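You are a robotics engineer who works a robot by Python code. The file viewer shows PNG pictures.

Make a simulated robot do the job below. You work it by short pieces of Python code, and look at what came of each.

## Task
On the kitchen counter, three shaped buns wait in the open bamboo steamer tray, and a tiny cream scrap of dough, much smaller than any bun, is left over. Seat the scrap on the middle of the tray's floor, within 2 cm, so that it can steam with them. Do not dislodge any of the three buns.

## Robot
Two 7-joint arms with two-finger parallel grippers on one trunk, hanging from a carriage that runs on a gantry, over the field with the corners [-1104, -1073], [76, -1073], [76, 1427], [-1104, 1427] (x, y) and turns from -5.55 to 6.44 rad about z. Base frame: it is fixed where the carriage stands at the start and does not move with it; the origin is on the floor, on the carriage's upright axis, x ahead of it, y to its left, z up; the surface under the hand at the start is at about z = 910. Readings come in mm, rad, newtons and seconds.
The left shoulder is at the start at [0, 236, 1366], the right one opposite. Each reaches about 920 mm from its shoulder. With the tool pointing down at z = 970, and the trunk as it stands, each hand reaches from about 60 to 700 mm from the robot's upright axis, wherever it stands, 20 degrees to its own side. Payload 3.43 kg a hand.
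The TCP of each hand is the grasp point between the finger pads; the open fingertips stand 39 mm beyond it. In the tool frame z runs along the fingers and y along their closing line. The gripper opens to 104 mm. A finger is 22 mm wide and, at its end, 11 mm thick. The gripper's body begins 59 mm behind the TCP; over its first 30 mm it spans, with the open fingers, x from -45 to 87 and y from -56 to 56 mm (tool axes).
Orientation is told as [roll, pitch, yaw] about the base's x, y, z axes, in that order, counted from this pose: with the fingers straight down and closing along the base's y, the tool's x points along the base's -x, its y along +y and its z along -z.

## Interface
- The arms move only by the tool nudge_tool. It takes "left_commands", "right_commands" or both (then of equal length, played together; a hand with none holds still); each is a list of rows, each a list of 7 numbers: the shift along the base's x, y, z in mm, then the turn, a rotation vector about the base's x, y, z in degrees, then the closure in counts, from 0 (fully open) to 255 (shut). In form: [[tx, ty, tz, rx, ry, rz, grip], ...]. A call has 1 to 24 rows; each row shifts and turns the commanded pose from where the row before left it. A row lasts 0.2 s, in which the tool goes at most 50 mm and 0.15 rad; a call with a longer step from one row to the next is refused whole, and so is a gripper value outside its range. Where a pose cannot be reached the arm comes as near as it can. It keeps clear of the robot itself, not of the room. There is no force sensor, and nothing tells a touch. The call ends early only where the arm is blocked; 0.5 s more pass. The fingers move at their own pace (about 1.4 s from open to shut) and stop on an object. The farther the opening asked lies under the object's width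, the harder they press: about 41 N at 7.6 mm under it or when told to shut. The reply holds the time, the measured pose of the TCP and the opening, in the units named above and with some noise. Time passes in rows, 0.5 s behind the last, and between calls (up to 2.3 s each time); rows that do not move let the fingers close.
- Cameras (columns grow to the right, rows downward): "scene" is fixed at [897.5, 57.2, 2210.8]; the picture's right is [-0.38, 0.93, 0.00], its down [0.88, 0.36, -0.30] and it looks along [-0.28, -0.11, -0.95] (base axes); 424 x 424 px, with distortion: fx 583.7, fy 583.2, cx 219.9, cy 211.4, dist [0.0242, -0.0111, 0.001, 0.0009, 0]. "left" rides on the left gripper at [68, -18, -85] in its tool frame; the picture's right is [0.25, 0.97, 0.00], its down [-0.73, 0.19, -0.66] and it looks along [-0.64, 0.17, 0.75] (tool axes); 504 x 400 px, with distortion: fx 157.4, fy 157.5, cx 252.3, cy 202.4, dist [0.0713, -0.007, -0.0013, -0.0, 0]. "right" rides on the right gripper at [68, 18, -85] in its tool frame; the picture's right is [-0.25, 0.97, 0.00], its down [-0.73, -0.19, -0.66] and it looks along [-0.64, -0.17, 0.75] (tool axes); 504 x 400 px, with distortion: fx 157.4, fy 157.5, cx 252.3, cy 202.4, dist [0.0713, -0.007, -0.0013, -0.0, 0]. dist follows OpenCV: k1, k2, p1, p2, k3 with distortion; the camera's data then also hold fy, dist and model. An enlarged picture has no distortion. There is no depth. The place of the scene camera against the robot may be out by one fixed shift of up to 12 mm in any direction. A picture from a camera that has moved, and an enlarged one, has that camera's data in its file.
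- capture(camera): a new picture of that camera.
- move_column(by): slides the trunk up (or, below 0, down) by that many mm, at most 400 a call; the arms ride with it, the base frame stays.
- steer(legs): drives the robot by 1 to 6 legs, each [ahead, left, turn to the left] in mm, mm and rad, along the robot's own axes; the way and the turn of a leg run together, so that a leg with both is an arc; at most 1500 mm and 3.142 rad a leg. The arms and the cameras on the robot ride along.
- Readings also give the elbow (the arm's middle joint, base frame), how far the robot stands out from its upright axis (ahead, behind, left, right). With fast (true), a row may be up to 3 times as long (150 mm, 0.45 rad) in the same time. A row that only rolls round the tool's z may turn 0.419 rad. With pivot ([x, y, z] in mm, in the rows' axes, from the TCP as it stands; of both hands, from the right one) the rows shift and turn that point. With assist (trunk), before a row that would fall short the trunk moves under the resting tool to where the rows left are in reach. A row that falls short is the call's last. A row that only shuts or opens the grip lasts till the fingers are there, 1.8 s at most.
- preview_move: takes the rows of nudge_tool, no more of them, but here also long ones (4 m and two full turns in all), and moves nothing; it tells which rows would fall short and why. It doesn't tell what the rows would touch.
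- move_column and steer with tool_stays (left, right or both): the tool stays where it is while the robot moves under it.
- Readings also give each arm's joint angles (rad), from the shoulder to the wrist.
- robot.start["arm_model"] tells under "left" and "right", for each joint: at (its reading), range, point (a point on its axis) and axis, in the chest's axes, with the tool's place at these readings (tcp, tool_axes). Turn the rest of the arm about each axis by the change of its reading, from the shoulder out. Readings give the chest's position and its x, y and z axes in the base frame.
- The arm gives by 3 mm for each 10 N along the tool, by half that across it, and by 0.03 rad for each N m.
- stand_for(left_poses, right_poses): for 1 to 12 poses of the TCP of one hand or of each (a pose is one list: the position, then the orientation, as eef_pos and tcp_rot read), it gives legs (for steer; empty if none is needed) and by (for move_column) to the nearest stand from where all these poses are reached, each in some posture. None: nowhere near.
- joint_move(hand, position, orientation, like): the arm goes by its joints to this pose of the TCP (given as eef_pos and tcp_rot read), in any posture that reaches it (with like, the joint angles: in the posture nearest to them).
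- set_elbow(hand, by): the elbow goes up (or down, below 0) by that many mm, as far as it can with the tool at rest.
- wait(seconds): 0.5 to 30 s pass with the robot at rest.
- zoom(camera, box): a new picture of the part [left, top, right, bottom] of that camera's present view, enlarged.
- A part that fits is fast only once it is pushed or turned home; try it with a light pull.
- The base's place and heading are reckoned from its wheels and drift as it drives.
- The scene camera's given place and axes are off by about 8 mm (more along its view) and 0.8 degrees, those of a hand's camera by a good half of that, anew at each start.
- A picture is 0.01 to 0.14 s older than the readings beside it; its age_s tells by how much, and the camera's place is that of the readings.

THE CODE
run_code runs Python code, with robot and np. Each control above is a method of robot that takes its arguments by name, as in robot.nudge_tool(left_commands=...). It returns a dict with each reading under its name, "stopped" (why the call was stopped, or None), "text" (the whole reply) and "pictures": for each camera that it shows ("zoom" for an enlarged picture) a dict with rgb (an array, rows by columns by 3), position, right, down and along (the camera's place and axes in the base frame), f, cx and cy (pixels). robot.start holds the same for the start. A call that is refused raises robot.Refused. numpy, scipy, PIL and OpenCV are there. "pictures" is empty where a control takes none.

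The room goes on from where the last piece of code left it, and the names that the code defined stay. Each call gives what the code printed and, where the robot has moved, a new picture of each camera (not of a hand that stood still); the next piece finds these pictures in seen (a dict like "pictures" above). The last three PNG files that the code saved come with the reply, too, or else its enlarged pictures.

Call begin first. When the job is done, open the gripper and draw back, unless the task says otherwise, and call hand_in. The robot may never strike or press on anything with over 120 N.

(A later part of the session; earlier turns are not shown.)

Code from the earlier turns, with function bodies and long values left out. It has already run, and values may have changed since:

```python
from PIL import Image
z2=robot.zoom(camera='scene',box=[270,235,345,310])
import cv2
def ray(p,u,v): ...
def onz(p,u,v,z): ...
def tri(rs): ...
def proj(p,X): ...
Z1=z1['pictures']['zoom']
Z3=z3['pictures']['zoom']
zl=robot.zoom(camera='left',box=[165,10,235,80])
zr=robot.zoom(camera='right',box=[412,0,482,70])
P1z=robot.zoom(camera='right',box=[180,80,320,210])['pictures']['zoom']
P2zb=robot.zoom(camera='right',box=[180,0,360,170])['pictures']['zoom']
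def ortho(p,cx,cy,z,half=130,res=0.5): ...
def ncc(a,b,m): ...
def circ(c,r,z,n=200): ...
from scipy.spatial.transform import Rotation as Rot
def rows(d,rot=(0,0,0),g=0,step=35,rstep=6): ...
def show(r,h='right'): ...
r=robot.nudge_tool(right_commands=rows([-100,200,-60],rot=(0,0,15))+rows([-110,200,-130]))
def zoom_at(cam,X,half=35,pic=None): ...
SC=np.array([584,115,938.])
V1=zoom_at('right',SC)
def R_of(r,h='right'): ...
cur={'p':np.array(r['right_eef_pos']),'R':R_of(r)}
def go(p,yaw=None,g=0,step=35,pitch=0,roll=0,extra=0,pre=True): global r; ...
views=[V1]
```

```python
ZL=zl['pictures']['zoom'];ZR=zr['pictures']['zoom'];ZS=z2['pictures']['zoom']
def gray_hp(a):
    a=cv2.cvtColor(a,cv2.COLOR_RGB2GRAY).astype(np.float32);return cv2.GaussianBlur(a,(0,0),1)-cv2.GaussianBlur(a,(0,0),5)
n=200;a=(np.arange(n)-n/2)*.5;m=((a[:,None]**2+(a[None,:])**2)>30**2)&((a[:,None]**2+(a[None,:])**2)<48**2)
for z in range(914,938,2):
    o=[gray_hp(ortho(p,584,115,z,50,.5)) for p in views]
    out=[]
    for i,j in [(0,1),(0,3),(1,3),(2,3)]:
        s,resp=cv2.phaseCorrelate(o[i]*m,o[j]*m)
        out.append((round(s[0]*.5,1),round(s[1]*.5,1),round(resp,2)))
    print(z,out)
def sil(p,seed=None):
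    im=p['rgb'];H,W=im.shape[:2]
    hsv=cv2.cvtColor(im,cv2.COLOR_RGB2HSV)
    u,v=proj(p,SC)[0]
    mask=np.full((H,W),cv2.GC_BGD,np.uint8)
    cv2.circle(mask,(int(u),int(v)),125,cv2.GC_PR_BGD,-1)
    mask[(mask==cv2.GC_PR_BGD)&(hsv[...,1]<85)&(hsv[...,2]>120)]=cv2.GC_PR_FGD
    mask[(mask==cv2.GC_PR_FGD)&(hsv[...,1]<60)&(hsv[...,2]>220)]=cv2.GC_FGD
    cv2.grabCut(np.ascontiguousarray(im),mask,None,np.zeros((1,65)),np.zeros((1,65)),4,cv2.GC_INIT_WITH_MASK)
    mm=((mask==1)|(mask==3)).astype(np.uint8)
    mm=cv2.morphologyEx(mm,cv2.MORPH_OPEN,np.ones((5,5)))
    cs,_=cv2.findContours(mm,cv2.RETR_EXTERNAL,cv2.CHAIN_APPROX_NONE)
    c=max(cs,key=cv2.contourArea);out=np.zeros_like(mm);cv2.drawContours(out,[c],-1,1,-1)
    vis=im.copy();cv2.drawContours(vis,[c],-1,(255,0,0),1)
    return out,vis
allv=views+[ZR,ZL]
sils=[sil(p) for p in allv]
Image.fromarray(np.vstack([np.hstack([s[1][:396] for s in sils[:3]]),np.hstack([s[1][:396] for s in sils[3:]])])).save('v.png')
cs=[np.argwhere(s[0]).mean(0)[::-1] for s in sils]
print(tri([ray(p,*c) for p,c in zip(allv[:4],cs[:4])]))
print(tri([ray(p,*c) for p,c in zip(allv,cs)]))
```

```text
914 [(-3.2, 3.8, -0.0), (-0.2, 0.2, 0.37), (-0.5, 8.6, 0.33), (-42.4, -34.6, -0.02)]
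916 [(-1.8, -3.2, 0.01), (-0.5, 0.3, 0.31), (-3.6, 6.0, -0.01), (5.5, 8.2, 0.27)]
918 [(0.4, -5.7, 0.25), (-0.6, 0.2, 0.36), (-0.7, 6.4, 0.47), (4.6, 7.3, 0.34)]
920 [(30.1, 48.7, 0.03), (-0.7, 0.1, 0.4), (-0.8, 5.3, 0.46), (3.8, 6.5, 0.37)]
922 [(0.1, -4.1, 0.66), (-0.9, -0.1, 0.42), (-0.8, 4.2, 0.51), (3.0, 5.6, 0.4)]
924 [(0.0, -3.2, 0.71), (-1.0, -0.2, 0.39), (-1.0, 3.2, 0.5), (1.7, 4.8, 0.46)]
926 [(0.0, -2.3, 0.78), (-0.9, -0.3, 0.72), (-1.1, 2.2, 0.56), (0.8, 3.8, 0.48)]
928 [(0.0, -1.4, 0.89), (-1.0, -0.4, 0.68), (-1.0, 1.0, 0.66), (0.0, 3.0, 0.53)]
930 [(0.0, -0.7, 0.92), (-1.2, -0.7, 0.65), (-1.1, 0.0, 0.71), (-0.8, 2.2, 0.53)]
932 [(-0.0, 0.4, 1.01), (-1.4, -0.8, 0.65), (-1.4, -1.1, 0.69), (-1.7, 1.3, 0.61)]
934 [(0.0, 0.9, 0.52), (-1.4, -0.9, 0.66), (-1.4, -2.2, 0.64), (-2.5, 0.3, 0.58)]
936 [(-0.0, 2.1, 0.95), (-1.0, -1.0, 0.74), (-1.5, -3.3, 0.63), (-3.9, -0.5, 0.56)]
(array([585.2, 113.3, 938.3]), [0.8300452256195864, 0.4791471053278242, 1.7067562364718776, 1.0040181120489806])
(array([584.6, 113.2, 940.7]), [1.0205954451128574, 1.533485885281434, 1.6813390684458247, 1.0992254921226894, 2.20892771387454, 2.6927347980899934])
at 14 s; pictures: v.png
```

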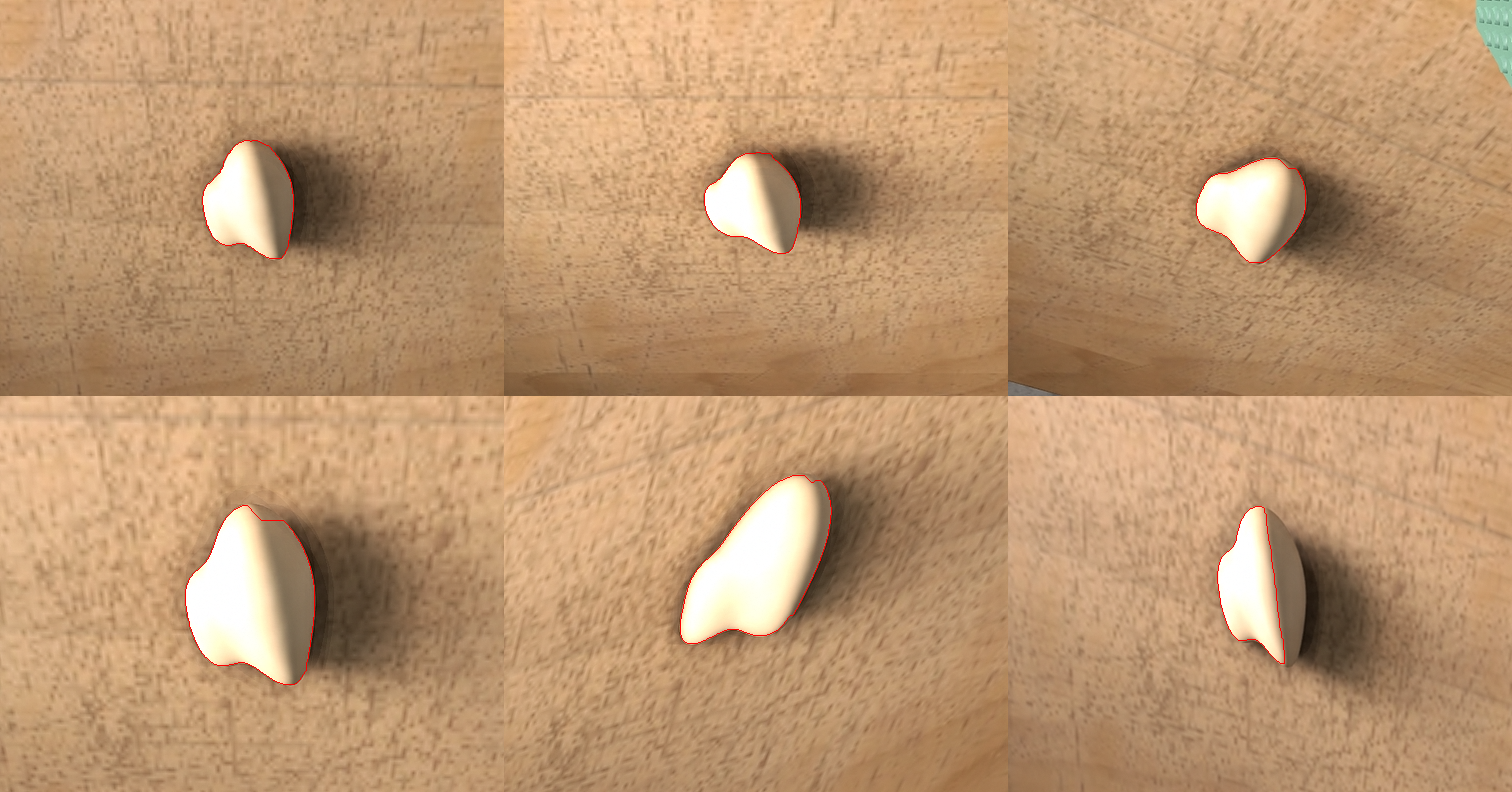

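```python
gx,gy,gz=np.meshgrid(np.arange(555,615,1.),np.arange(85,145,1.),np.arange(930,970,1.),indexing='ij')
pts=np.stack([gx.ravel(),gy.ravel(),gz.ravel()],1)
ok=np.ones(len(pts),bool)
for p,s,dl in zip(allv[:5],sils[:5],[3,3,5,7,21]):
    mm=cv2.dilate(s[0],cv2.getStructuringElement(cv2.MORPH_ELLIPSE,(dl,dl)))
    uv=np.round(proj(p,pts)).astype(int);uv[:,0]=uv[:,0].clip(0,mm.shape[1]-1);uv[:,1]=uv[:,1].clip(0,mm.shape[0]-1)
    ok&=mm[uv[:,1],uv[:,0]]>0
V=pts[ok];print(V.min(0),V.max(0),V.mean(0),len(V))
for yaw in range(-30,121,15):
    c=np.array([-np.sin(np.radians(yaw)),np.cos(np.radians(yaw))]);q=V[:,:2]@c;print(yaw,round(np.ptp(q),1))
O=ok.reshape(gx.shape)
top=(O*(gz-929)).max(2)[::-1,::-1]
side=O.any(0).T[::-1,::-1];side2=O.any(1).T[::-1]
im=np.hstack([cv2.resize((top*8).clip(0,255).astype(np.uint8),(480,480),interpolation=0),cv2.resize(np.vstack([np.zeros((20,60)),side*255]).astype(np.uint8),(480,480),interpolation=0),cv2.resize(np.vstack([np.zeros((20,60)),side2*255]).astype(np.uint8),(480,480),interpolation=0)])
Image.fromarray(im).save('carve.png')
Image.fromarray(np.hstack([ortho(p,585,115,938,30,.125) for p in (views[3],views[0],ZL)])).save('o.png')
```

```text
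[564.  98. 930.] [604. 128. 969.] [583.3 113.2 943.1] 18837
-30 36.2
-15 32.5
0 30.0
15 30.6
30 31.4
45 33.2
60 36.3
75 38.4
90 40.0
105 43.0
120 43.1
at 14 s; pictures: carve.png, o.png
```

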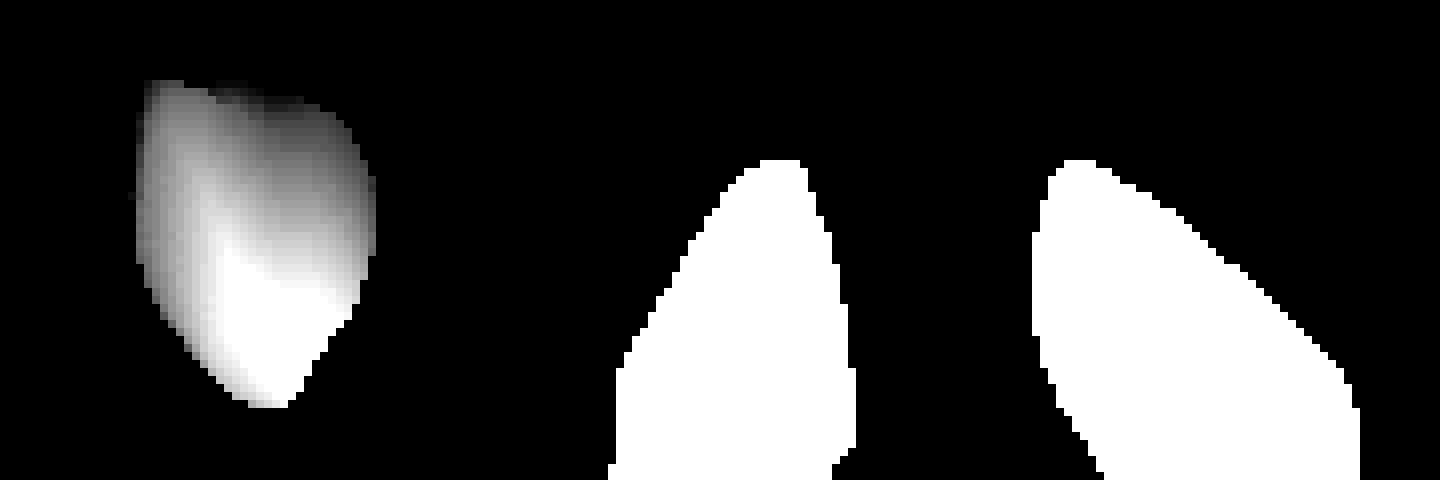

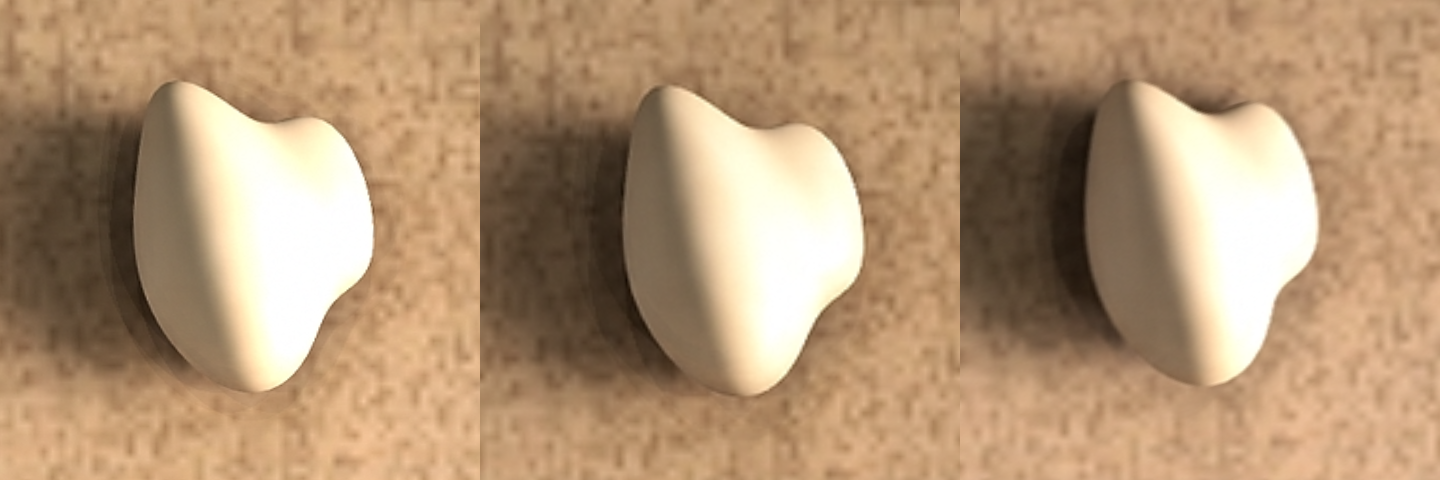

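```python
r=robot.move_column(by=-70,tool_stays='right'); show(r); show(r,'left')
cur['p']=np.array(r['right_eef_pos']);cur['R']=R_of(r)
go((585,113,1005),12,g=120,step=20,extra=3)
H1=robot.zoom(camera='right',box=[170,100,340,235])['pictures']['zoom']
def tool_pts(r,loc):
    Rb=R_of(r).as_matrix()@np.diag([-1,1,-1]);return np.array(r['right_eef_pos'])+np.array(loc)@Rb.T
def overlay(p,r,name,extra=()):
    im=p['rgb'].copy();g=r['right_finger_gap']/2
    for q in proj(p,tool_pts(r,[[sx*11,sy*g,39] for sx in(-1,1) for sy in(-1,1)]+[[0,0,39]])): cv2.circle(im,tuple(np.round(q).astype(int)),2,(255,0,0),-1)
    for X in extra:
        cv2.drawMarker(im,tuple(np.round(proj(p,X)[0]).astype(int)),(0,0,255),cv2.MARKER_CROSS,10,1)
    Image.fromarray(im).resize((im.shape[1]*2,im.shape[0]*2),Image.LANCZOS).save(name)
overlay(H1,r,'h.png',[[585,113,938]])
```

```text
None 16.5 right [602.3, 115.7, 1050.0] [-0.002, 0.006, 0.263] 104.3 [-0.585, 0.684, 0.358, 0.71, 2.368, 2.194, 2.69] [285.8, -92.3, 1234.3] [68.5, 0.3, 1408.4]
None 16.5 left [654.6, 466.0, 1275.2] [0.001, 0.001, 0.312] 103.9 [0.374, 0.822, 0.866, 0.349, 1.923, 2.779, 1.862] [325.9, 338.8, 1354.9] [68.5, 0.3, 1408.4]
None 17.8 right [583.2, 112.1, 1006.6] [-0.002, -0.004, 0.212] 54.7 [-0.597, 0.593, 0.328, 0.808, 2.398, 2.143, 2.786] [268.5, -100.5, 1198.3] [70.1, 0.3, 1401.8]
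at 18 s; pictures: scene, right, left, h.png
```

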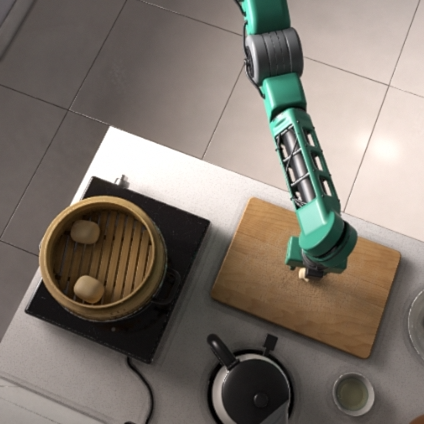

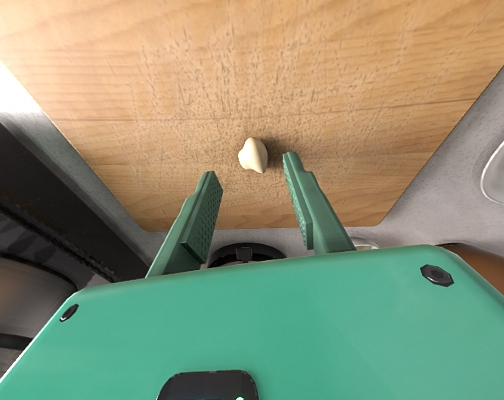

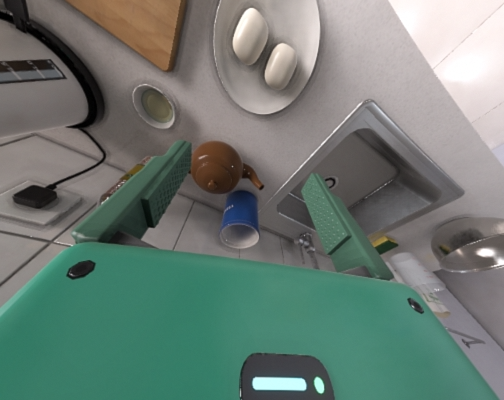

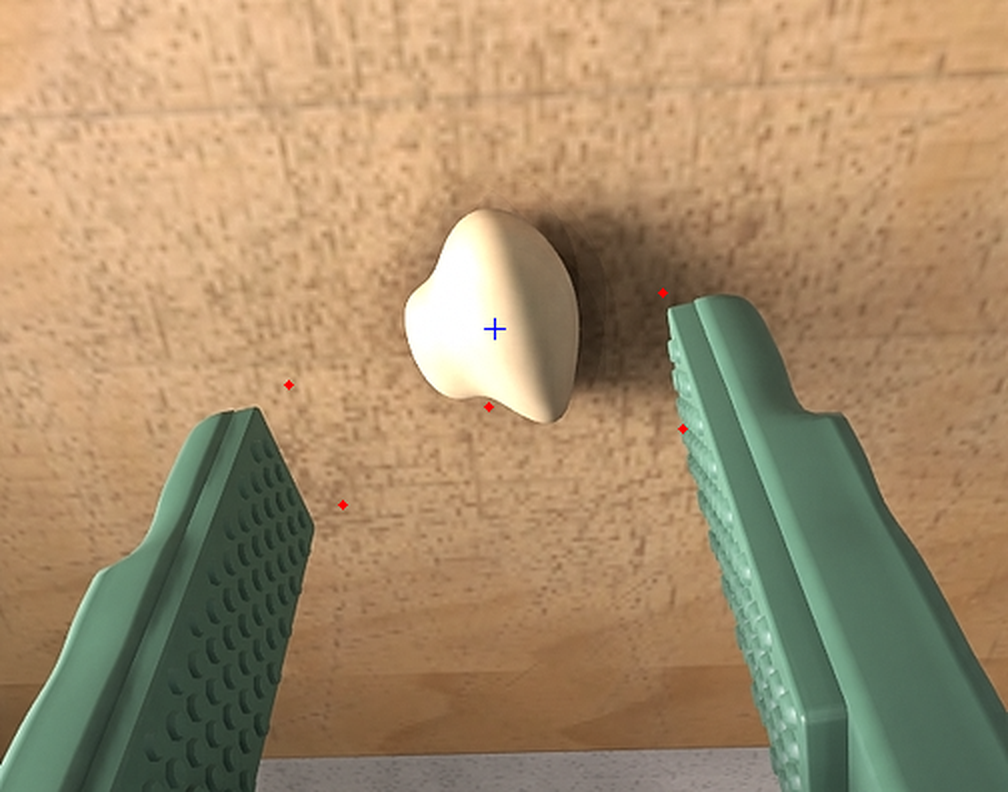

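```python
def to_tool_ray(p,rr,u,v):
    o,d=ray(p,u,v);Rb=R_of(rr).as_matrix()@np.diag([-1,1,-1])
    return Rb.T@(o-np.array(rr['right_eef_pos'])),Rb.T@d
def tip(p,rr,u,v):
    o,d=to_tool_ray(p,rr,u,v);return o,d
def report(p,rr,pts):
    g=rr['right_finger_gap']/2
    for (u,v,sx,sy) in pts:
        o,d=tip(p,rr,u,v)
        print((sx,sy),'on y plane',o+d*(sy*g-o[1])/d[1],'on x plane',o+d*(sx*11-o[0])/d[0],'on z39',o+d*(39-o[2])/d[2])
print('open');report(Z3,robot.start,[(66,145,1,-1),(96,190,-1,-1),(416,56,1,1)])
print('55');report(H1,r,[(259/2,407/2,1,-1),(314/2,526/2,-1,-1),(669/2,308/2,1,1)])
sc=robot.zoom(camera='scene',box=[265,225,365,325])
```

```text
open
(1, -1) on y plane [ 14.4 -52.1  32.6] on x plane [ 11.  -56.6  40.2] on z39 [ 11.6 -55.9  39. ]
(-1, -1) on y plane [ -4.1 -52.1  34.5] on x plane [-11.  -58.8  46.1] on z39 [ -6.8 -54.7  39. ]
(1, 1) on y plane [11.6 52.2 40.3] on x plane [11.  52.5 41.8] on z39 [12.2 51.8 39. ]
55
(1, -1) on y plane [ 15.4 -27.4  24.9] on x plane [ 11.  -31.1  34. ] on z39 [  8.6 -33.1  39. ]
(-1, -1) on y plane [ -4.4 -27.4  24.3] on x plane [-11.  -31.4  34.3] on z39 [-14.1 -33.4  39. ]
(1, 1) on y plane [12.  27.4 31.7] on x plane [11.  27.5 33.8] on z39 [ 8.5 27.9 39. ]
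at 18 s; pictures: 055_zoom.png
```

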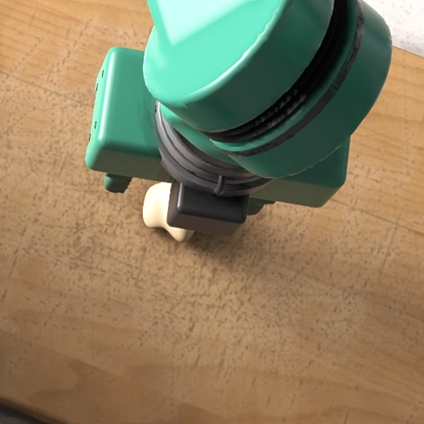

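```python
r=robot.nudge_tool(right_commands=[[0,0,0,0,0,0,187]]);show(r)
H2=robot.zoom(camera='right',box=[200,130,300,210])['pictures']['zoom'];r2=r
Image.fromarray(H2['rgb']).resize((1008,2*H2['rgb'].shape[0]),Image.LANCZOS).save('h.png')
```

```text
None 18.8 right [583.4, 112.1, 1006.7] [-0.002, -0.004, 0.212] 27.4 [-0.597, 0.593, 0.328, 0.808, 2.396, 2.143, 2.786] [268.5, -100.5, 1198.3] [70.2, 0.4, 1401.8]
at 19 s; pictures: scene, right, h.png
```

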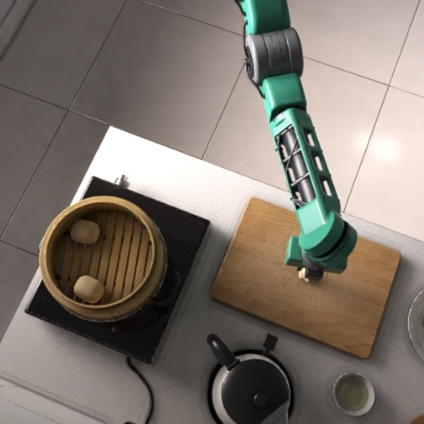

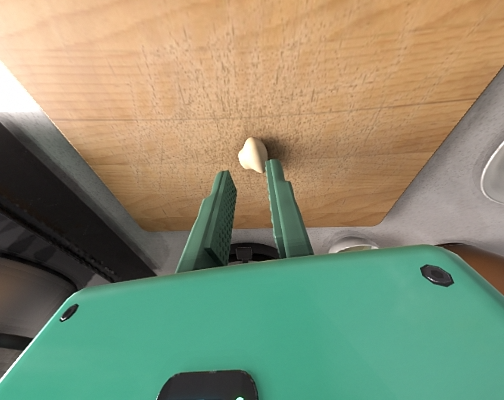

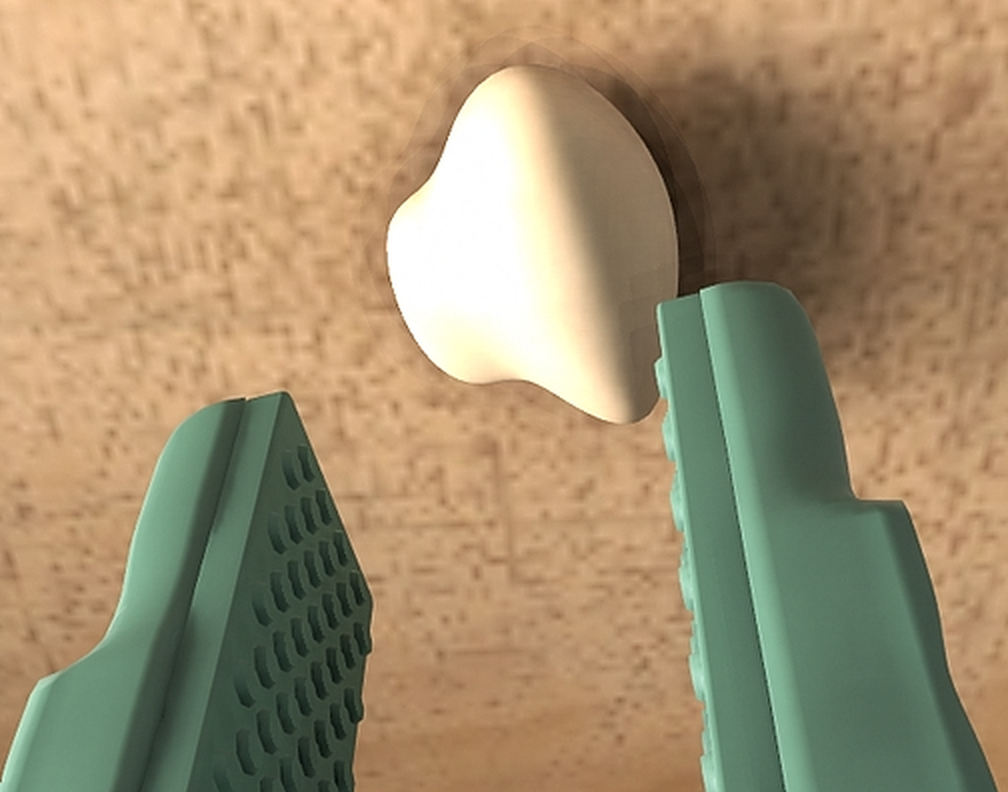

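```python
report(H2,r2,[(287/2,391/2,1,-1),(373/2,603/2,-1,-1),(659/2,303/2,1,1)])
r=robot.nudge_tool(right_commands=[[0,0,0,0,0,0,150]]);show(r)
print(robot.preview_move(left_commands=rows([-40,-60,-60],rot=(0,0,-48))+rows([0,0,-90],rot=(0,0,-45)))['text'])
```

```text
(1, -1) on y plane [ 17.  -13.7  17.3] on x plane [ 11.  -17.4  29.3] on z39 [  6.1 -20.4  39. ]
(-1, -1) on y plane [ -2.9 -13.7  17.2] on x plane [-11.  -17.3  28.8] on z39 [-18.1 -20.4  39. ]
(1, 1) on y plane [13.3 13.7 24.5] on x plane [11.  13.5 29.1] on z39 [ 6.  13.2 39. ]
None 19.6 right [583.4, 112.2, 1006.7] [-0.002, -0.004, 0.212] 42.7 [-0.597, 0.593, 0.328, 0.808, 2.396, 2.143, 2.786] [268.5, -100.5, 1198.3] [70.2, 0.4, 1401.8]
every row is in reach
at 20 s; pictures: scene, right
```

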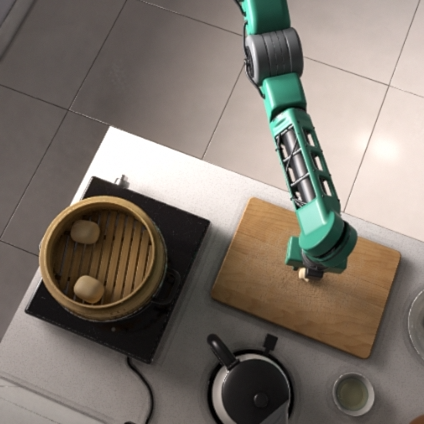

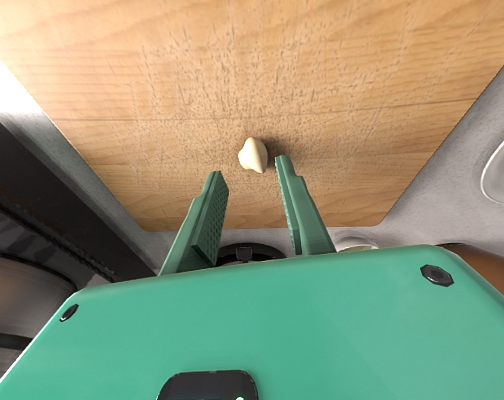

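```python
r=robot.nudge_tool(left_commands=rows([-40,-60,-60],rot=(0,0,-48))+rows([0,0,-90],rot=(0,0,-45)));show(r,'left');show(r)
cur['p']=np.array(r['right_eef_pos']);cur['R']=R_of(r)
go((585.5,115,975),12,g=150,step=10,extra=2)
H3=robot.zoom(camera='right',box=[195,135,305,222])['pictures']['zoom']
L3=zoom_at('left',[585,115,945],33)
print(L3['position'])
```

```text
None 23.3 left [614.8, 405.7, 1124.9] [-0.002, 0.001, -1.309] 103.9 [0.302, 0.211, 1.302, 0.332, 2.274, 2.34, 0.661] [256.2, 295.3, 1271.4] [69.9, 0.4, 1402.9]
None 23.3 right [583.4, 112.2, 1006.8] [-0.002, -0.004, 0.212] 42.7 [-0.597, 0.599, 0.312, 0.817, 2.4, 2.138, 2.787] [274.1, -100.9, 1201.2] [69.9, 0.4, 1402.9]
None 24.6 right [586.7, 115.3, 975.4] [0.006, 0.0, 0.212] 42.7 [-0.595, 0.641, 0.239, 0.777, 2.47, 2.032, 2.848] [275.1, -96.7, 1194.1] [70.7, -1.3, 1397.7]
[ 579.7  466.8 1209.4]
at 25 s; pictures: scene, right, left, 065_zoom.png, 067_zoom.png
```

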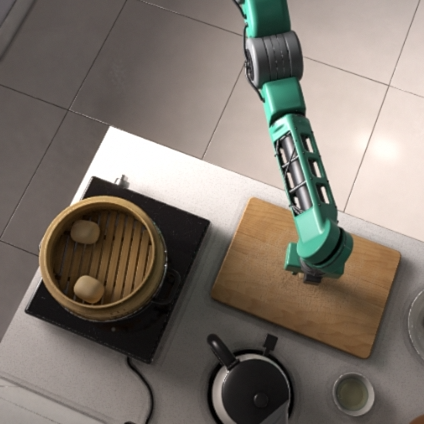

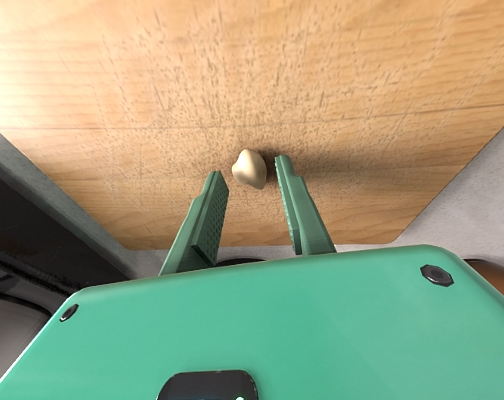

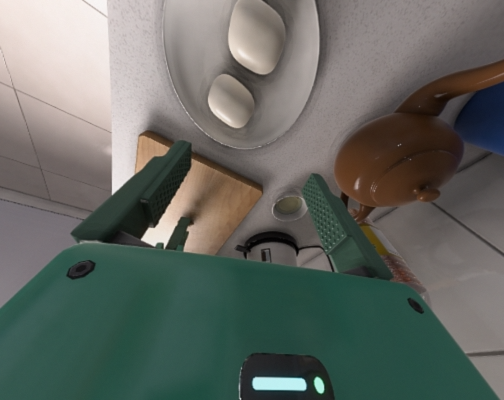

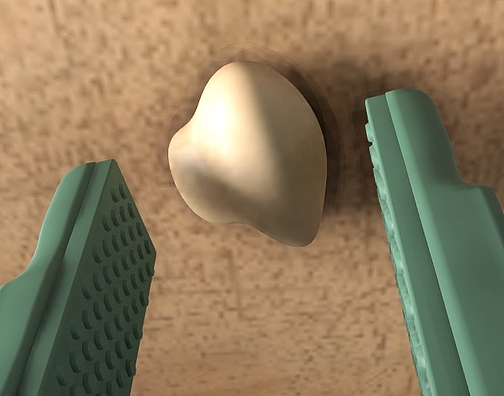

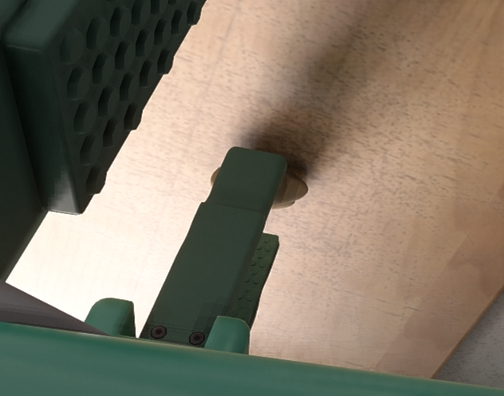

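```python
o,d=ray(L3,256,150)
for yy in (140,144,148): print(o+d*(yy-o[1])/d[1])
print('scrap ends',onz(L3,307,188,938),onz(L3,211,180,938))
go((586,114.8,963.5),12,g=150,step=4,extra=2)
H4=robot.zoom(camera='right',box=[195,135,305,222])['pictures']['zoom']
L4=zoom_at('left',[585,115,945],33)
```

```text
[578.  140.  938.7]
[578.  144.  942.1]
[578.1 148.  945.4]
scrap ends [602.9 126.4 938. ] [566.2 111.3 938. ]
None 25.7 right [586.5, 114.9, 961.9] [-0.003, 0.006, 0.202] 42.7 [-0.599, 0.661, 0.211, 0.75, 2.48, 1.997, 2.878] [275.2, -96.1, 1196.7] [70.8, -1.2, 1397.7]
at 26 s; pictures: scene, right, 071_zoom.png, 073_zoom.png
```

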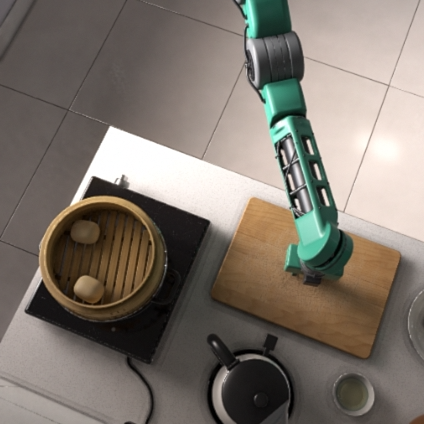

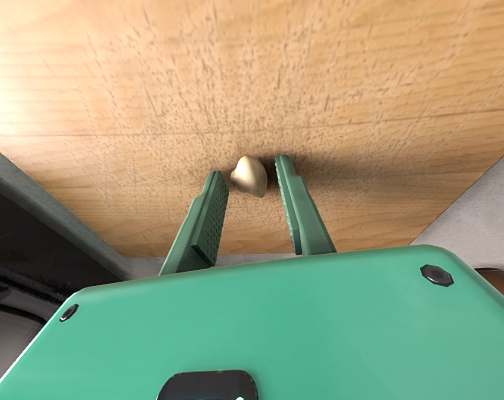

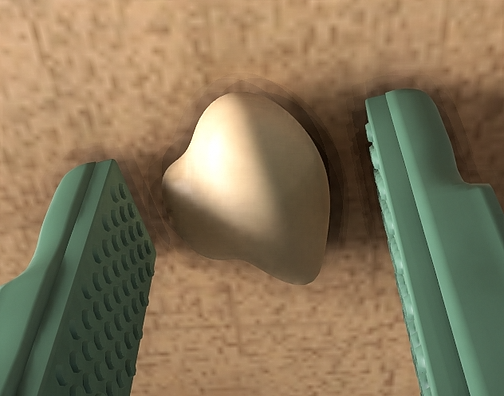

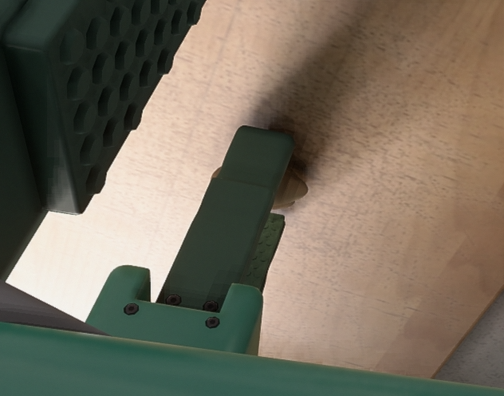

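```python
r=robot.nudge_tool(right_commands=[[0,0,0,0,0,0,170],[0,0,0,0,0,0,192],[0,0,0,0,0,0,192],[0,0,0,0,0,0,192]]);show(r)
H5=robot.zoom(camera='right',box=[195,135,305,222])['pictures']['zoom']
```

```text
None 27.3 right [586.2, 114.6, 961.6] [-0.003, 0.006, 0.202] 25.8 [-0.599, 0.661, 0.211, 0.75, 2.48, 1.997, 2.878] [275.8, -95.5, 1194.0] [70.7, -1.2, 1397.7]
at 27 s; pictures: scene, right, 076_zoom.png
```

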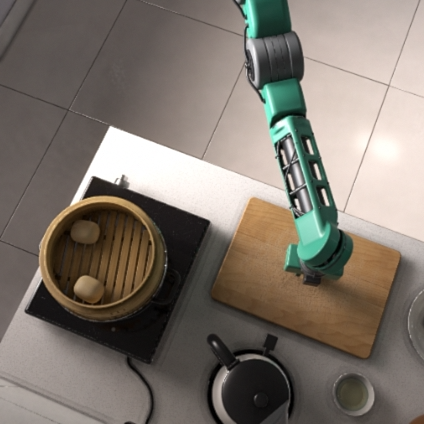

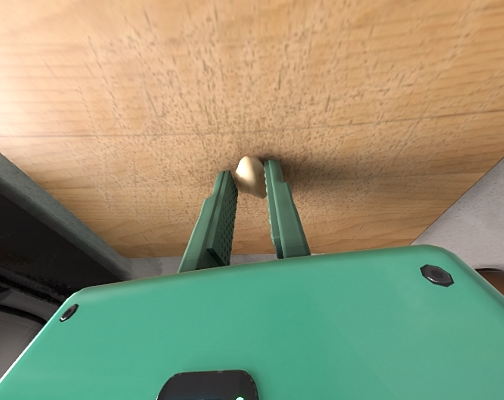

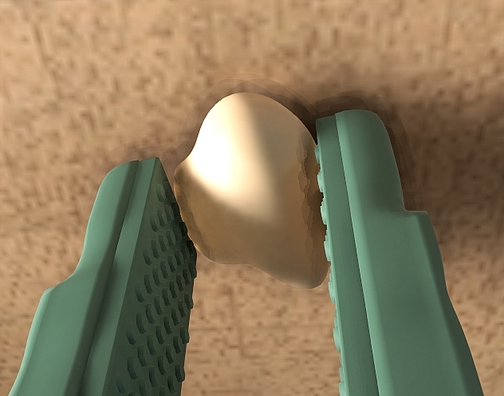

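```python
r=robot.nudge_tool(right_commands=[[0,0,0,0,0,0,200],[0,0,0,0,0,0,200],[0,0,0,0,0,0,200]]);show(r)
H6=robot.zoom(camera='right',box=[195,135,305,222])['pictures']['zoom'];r6=r
G=200
cur['p']=np.array(r['right_eef_pos']);cur['R']=R_of(r)
go(cur['p']+[0,0,30],None,g=G,step=6,extra=1)
H7=robot.zoom(camera='right',box=[195,135,305,222])['pictures']['zoom']
L7=zoom_at('left',[585,115,965],33)
```

```text
None 28.5 right [586.2, 114.6, 961.6] [-0.003, 0.006, 0.202] 21.7 [-0.599, 0.661, 0.211, 0.75, 2.48, 1.997, 2.878] [275.8, -95.5, 1194.0] [70.7, -1.2, 1397.7]
None 30.0 right [585.0, 115.6, 993.4] [-0.003, 0.006, 0.202] 21.7 [-0.599, 0.634, 0.272, 0.791, 2.419, 2.107, 2.817] [271.2, -95.9, 1200.1] [70.7, -1.2, 1397.7]
at 30 s; pictures: scene, right, 079_zoom.png, 082_zoom.png, 084_zoom.png
```

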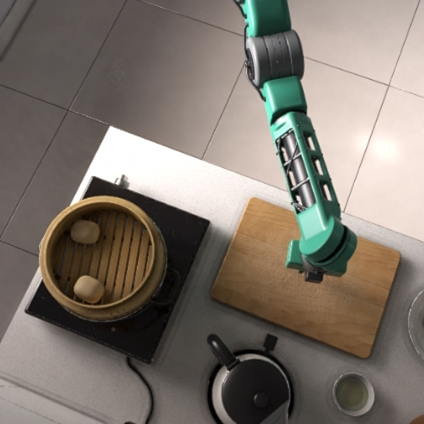

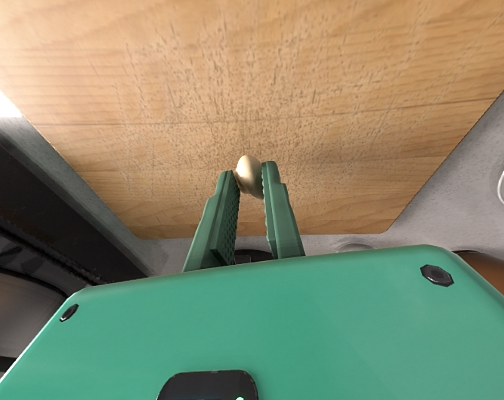

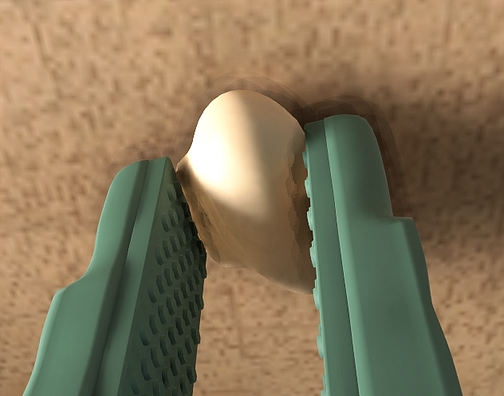

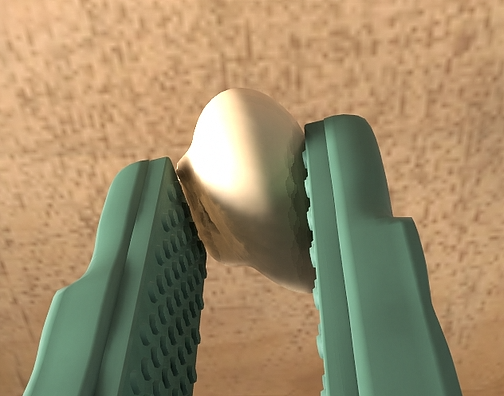

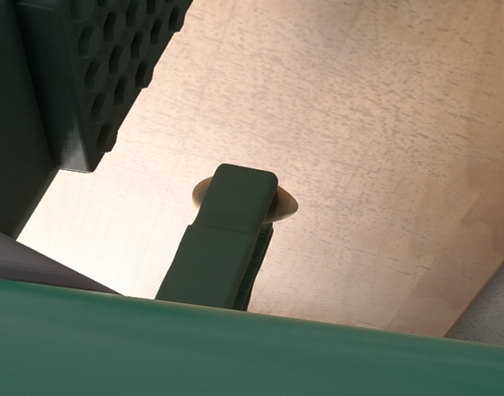

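```python
ok=go((580,95,1130),15,g=G,step=20)
if ok: ok=go((590,20,1225),20,g=G,step=20)
Ha=robot.zoom(camera='right',box=[195,135,305,222])['pictures']['zoom']
if ok: ok=go((690,-235,1220),30,g=G,step=20)
Ta=robot.zoom(camera='right',box=[130,40,370,230])['pictures']['zoom']
```

```text
None 31.8 right [579.8, 94.5, 1126.8] [0.001, -0.005, 0.259] 21.7 [-0.576, 0.541, 0.606, 0.834, 2.075, 2.601, 2.395] [274.7, -101.3, 1227.3] [70.6, -1.2, 1397.7]
None 33.6 right [590.3, 19.4, 1224.6] [-0.001, 0.007, 0.353] 21.7 [-0.457, 0.414, 1.079, 0.555, 1.876, 2.829, 1.981] [276.6, -135.5, 1301.3] [69.5, -0.2, 1424.6]
None 37.0 right [688.2, -233.9, 1222.0] [0.001, 0.0, 0.527] 21.7 [-0.002, 0.63, 0.883, 0.471, 2.054, 2.63, 1.527] [328.8, -237.0, 1318.1] [70.4, -0.2, 1420.5]
at 37 s; pictures: scene, right, 090_zoom.png, 093_zoom.png
```

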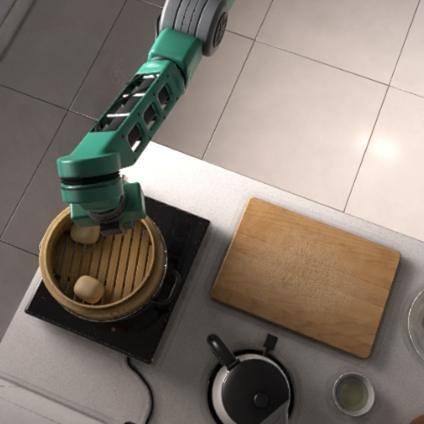

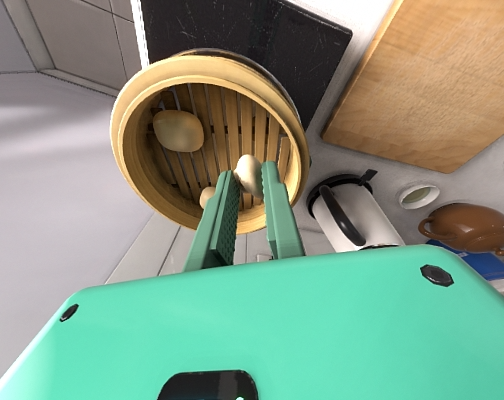

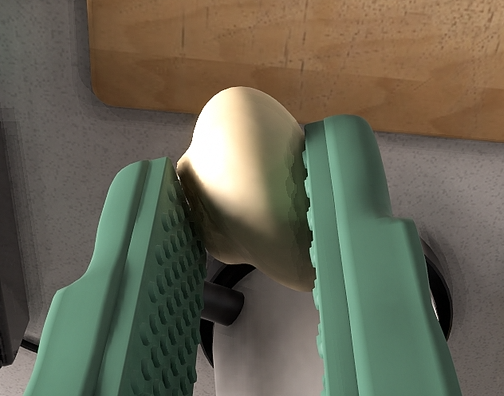

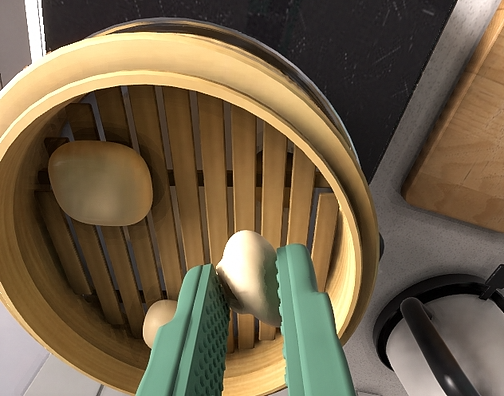

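```python
go((737,-262.5,1200),30,g=G,step=15,extra=1)
Tb=robot.zoom(camera='right',box=[130,30,370,220])['pictures']['zoom']
n=300;a=(np.arange(n)-n/2)*.5
X,Y=np.meshgrid(720-a,-262-a,indexing='ij');m=((X-705)**2+(Y+255)**2<35**2)
for z in range(1082,1104,2):
    o=[gray_hp(ortho(p,720,-262,z,75,.5)) for p in (Ta,Tb,P2zb,P1z)]
    f=lambda a,b:(a[m]*b[m]).sum()/np.sqrt((a[m]**2).sum()*(b[m]**2).sum())
    print(z,[round(float(f(o[i],o[j])),2) for i,j in [(0,1),(0,2),(1,2),(0,3),(1,3)]])
ims=[]
for p in (Ta,Tb):
    im=ortho(p,737.4,-264.3,1092,130,.4);cv2.drawMarker(im,(325,325),(0,0,255),cv2.MARKER_CROSS,20,1);cv2.circle(im,(325,325),50,(0,0,255),1);cv2.circle(im,(325,325),250,(0,0,255),1);ims.append(im)
Image.fromarray(np.hstack(ims)).save('o.png')
```

```text
None 38.6 right [740.4, -263.0, 1202.0] [0.001, 0.0, 0.527] 21.7 [0.04, 0.976, 0.463, 0.429, 2.246, 2.381, 1.679] [369.1, -246.2, 1343.3] [69.8, 0.4, 1417.3]
1082 [-0.24, -0.34, 0.71, 0.07, 0.41]
1084 [-0.17, -0.31, 0.62, 0.02, 0.78]
1086 [-0.08, -0.27, 0.53, -0.03, 0.92]
1088 [0.03, -0.22, 0.43, -0.06, 0.74]
1090 [0.19, -0.18, 0.34, -0.09, 0.4]
1092 [0.38, -0.13, 0.24, -0.13, 0.13]
1094 [0.57, -0.08, 0.16, -0.17, -0.05]
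1096 [0.68, -0.01, 0.08, -0.22, -0.23]
1098 [0.68, 0.06, 0.01, -0.26, -0.4]
1100 [0.57, 0.16, -0.05, -0.29, -0.45]
1102 [0.4, 0.27, -0.1, -0.31, -0.35]
at 39 s; pictures: scene, right, o.png
```

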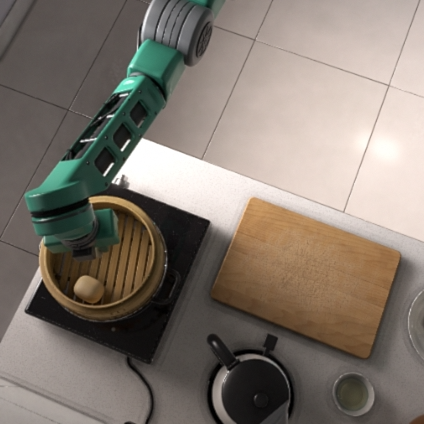

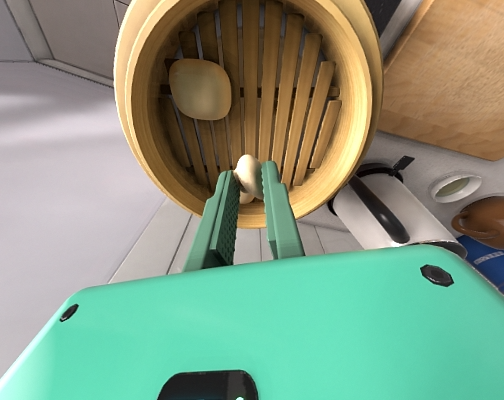

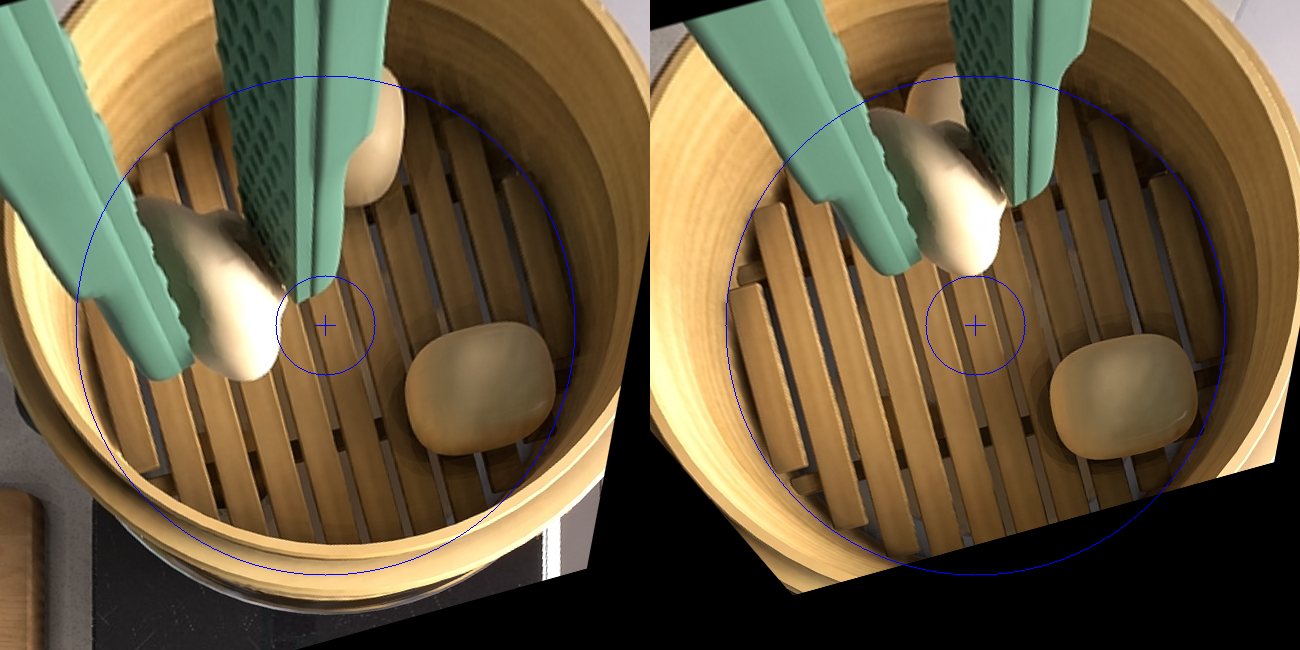

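```python
go((739,-263.7,1150),30,g=G,step=8,extra=1)
Tc=robot.zoom(camera='right',box=[130,40,370,230])['pictures']['zoom']
def reg(pa,pb,z,mask_fn):
    c=(738,-265);half=100;res=.4
    A=gray_hp(ortho(pa,*c,z,half,res));B=gray_hp(ortho(pb,*c,z,half,res))
    n=A.shape[0];a=(np.arange(n)-n/2)*res
    X,Y=np.meshgrid(c[0]-a,c[1]-a,indexing='ij');m=mask_fn(X,Y)
    from scipy.ndimage import map_coordinates
    from scipy.optimize import minimize
    I,J=np.nonzero(m);I=I[::3];J=J[::3];av=A[I,J];av=av/np.linalg.norm(av)
    def f(q):
        s=1+q[0]/100;t=q[1]/100
        i=n/2+s*((I-n/2)+t*(J-n/2))+q[2];j=n/2+s*((J-n/2)-t*(I-n/2))+q[3]
        b=map_coordinates(B,[i,j],order=1);return -(av@b)/np.linalg.norm(b)
    best=min((minimize(f,[0,0,i0,j0],method='Powell') for i0 in(-4,4) for j0 in (-4,4)),key=lambda x:x.fun)
    s=1+best.x[0]/100;ha=pa['position'][2];hb=pb['position'][2]
    # (ha-zt)/(ha-z) = s*(hb-zt)/(hb-z)
    ka=1/(ha-z);kb=s/(hb-z);zt=(ka*ha-kb*hb)/(ka-kb)
    return round(-best.fun,2),np.round(best.x,2),round(zt,1)
mf=lambda X,Y:((X-738)**2+(Y+265)**2<88**2)&(X<722+0.58*np.abs(Y+265)*0)&(X>675)&(((X-706)**2+(Y+325)**2)>42**2)
for pa,pb,nm in [(Tb,Tc,'bc'),(P2zb,Tc,'2c'),(P2zb,Tb,'2b'),(P1z,Tc,'1c')]:
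    print(nm,reg(pa,pb,1092,mf))
ims=[]
for p in (Tb,Tc):
    im=ortho(p,737.4,-264.3,1092,130,.4);cv2.drawMarker(im,(325,325),(0,0,255),cv2.MARKER_CROSS,20,1);cv2.circle(im,(325,325),50,(0,0,255),1);cv2.circle(im,(325,325),250,(0,0,255),1);ims.append(im)
Image.fromarray(np.hstack(ims)).save('o.png');Image.fromarray(Tc['rgb']).save('tc.png')
```

```text
None 40.4 right [736.2, -263.7, 1149.3] [0.0, 0.0, 0.519] 21.7 [0.042, 0.904, 0.415, 0.499, 2.306, 2.293, 1.745] [362.7, -249.7, 1307.6] [70.4, -0.2, 1410.8]
bc (np.float32(0.96), array([ 0.4,  0. , -2.9, -0.9]), np.float64(1094.0))
2c (np.float32(0.92), array([-0.3,  0.2, -4. ,  2.2]), np.float64(1091.3))
2b (np.float32(0.94), array([-0.7,  0.2,  0.1,  3.4]), np.float64(1089.0))
1c (np.float32(0.85), array([-0.9, -0. , -2.6,  3. ]), np.float64(1089.9))
at 40 s; pictures: scene, right, o.png, tc.png
```

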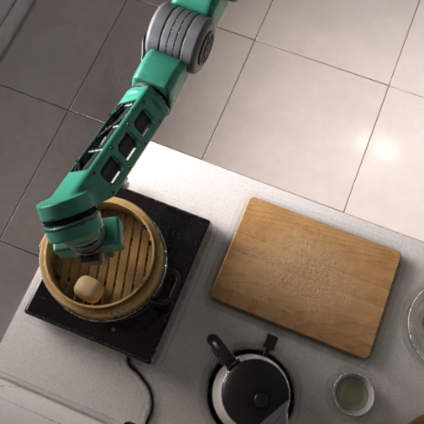

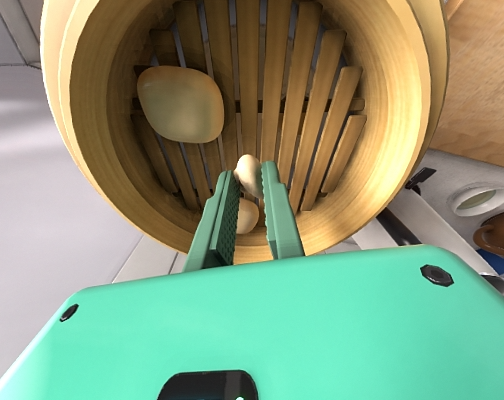

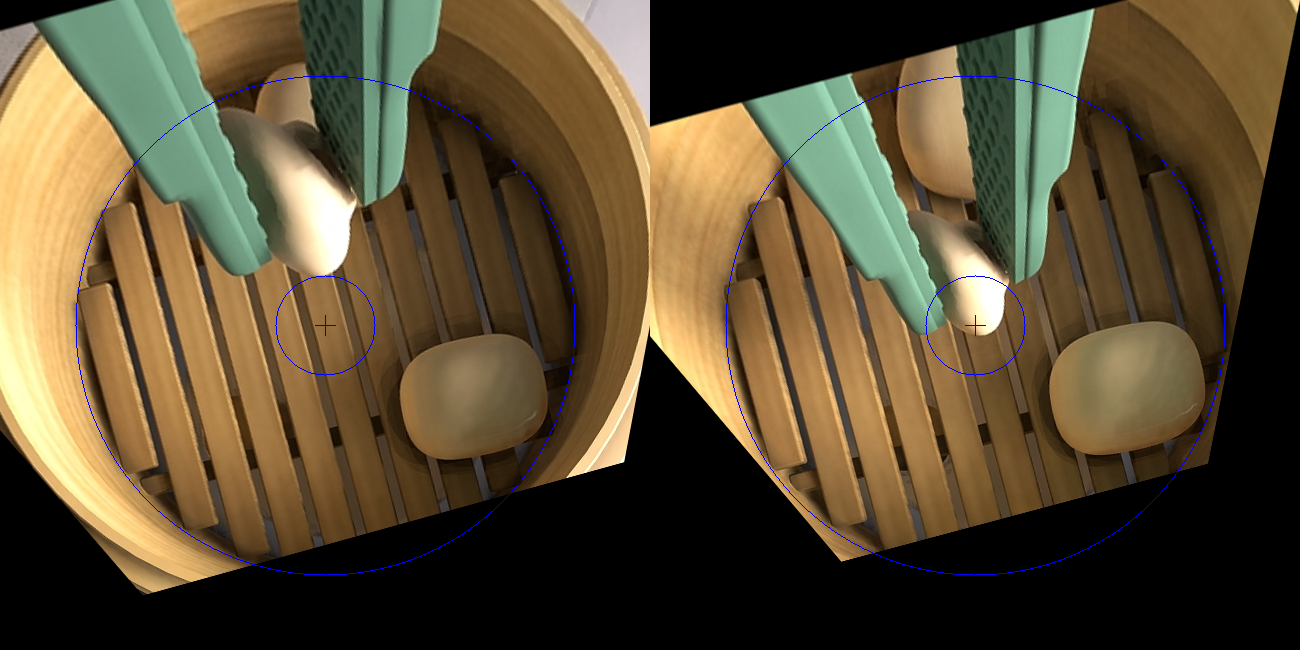

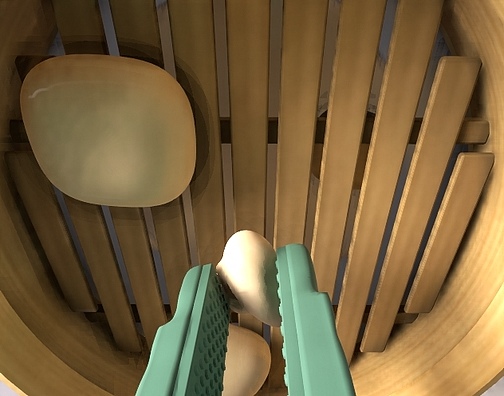

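```python
U=robot.zoom(camera='right',box=[250,70,335,150])['pictures']['zoom']
def br(im,g=0.6): return (255*(im/255.)**g).astype(np.uint8)
Image.fromarray(br(U['rgb'])).resize((U['rgb'].shape[1]*2,U['rgb'].shape[0]*2),Image.LANCZOS).save('u.png')
Image.fromarray(np.vstack([np.hstack([br(ortho(p,705,-225,1075,55,.25)) for p in row]) for row in ((Z1,P1z,P2zb),(Ta,Tb,U))])).save('u2.png')
```

```text
at 40 s; pictures: u.png, u2.png
```

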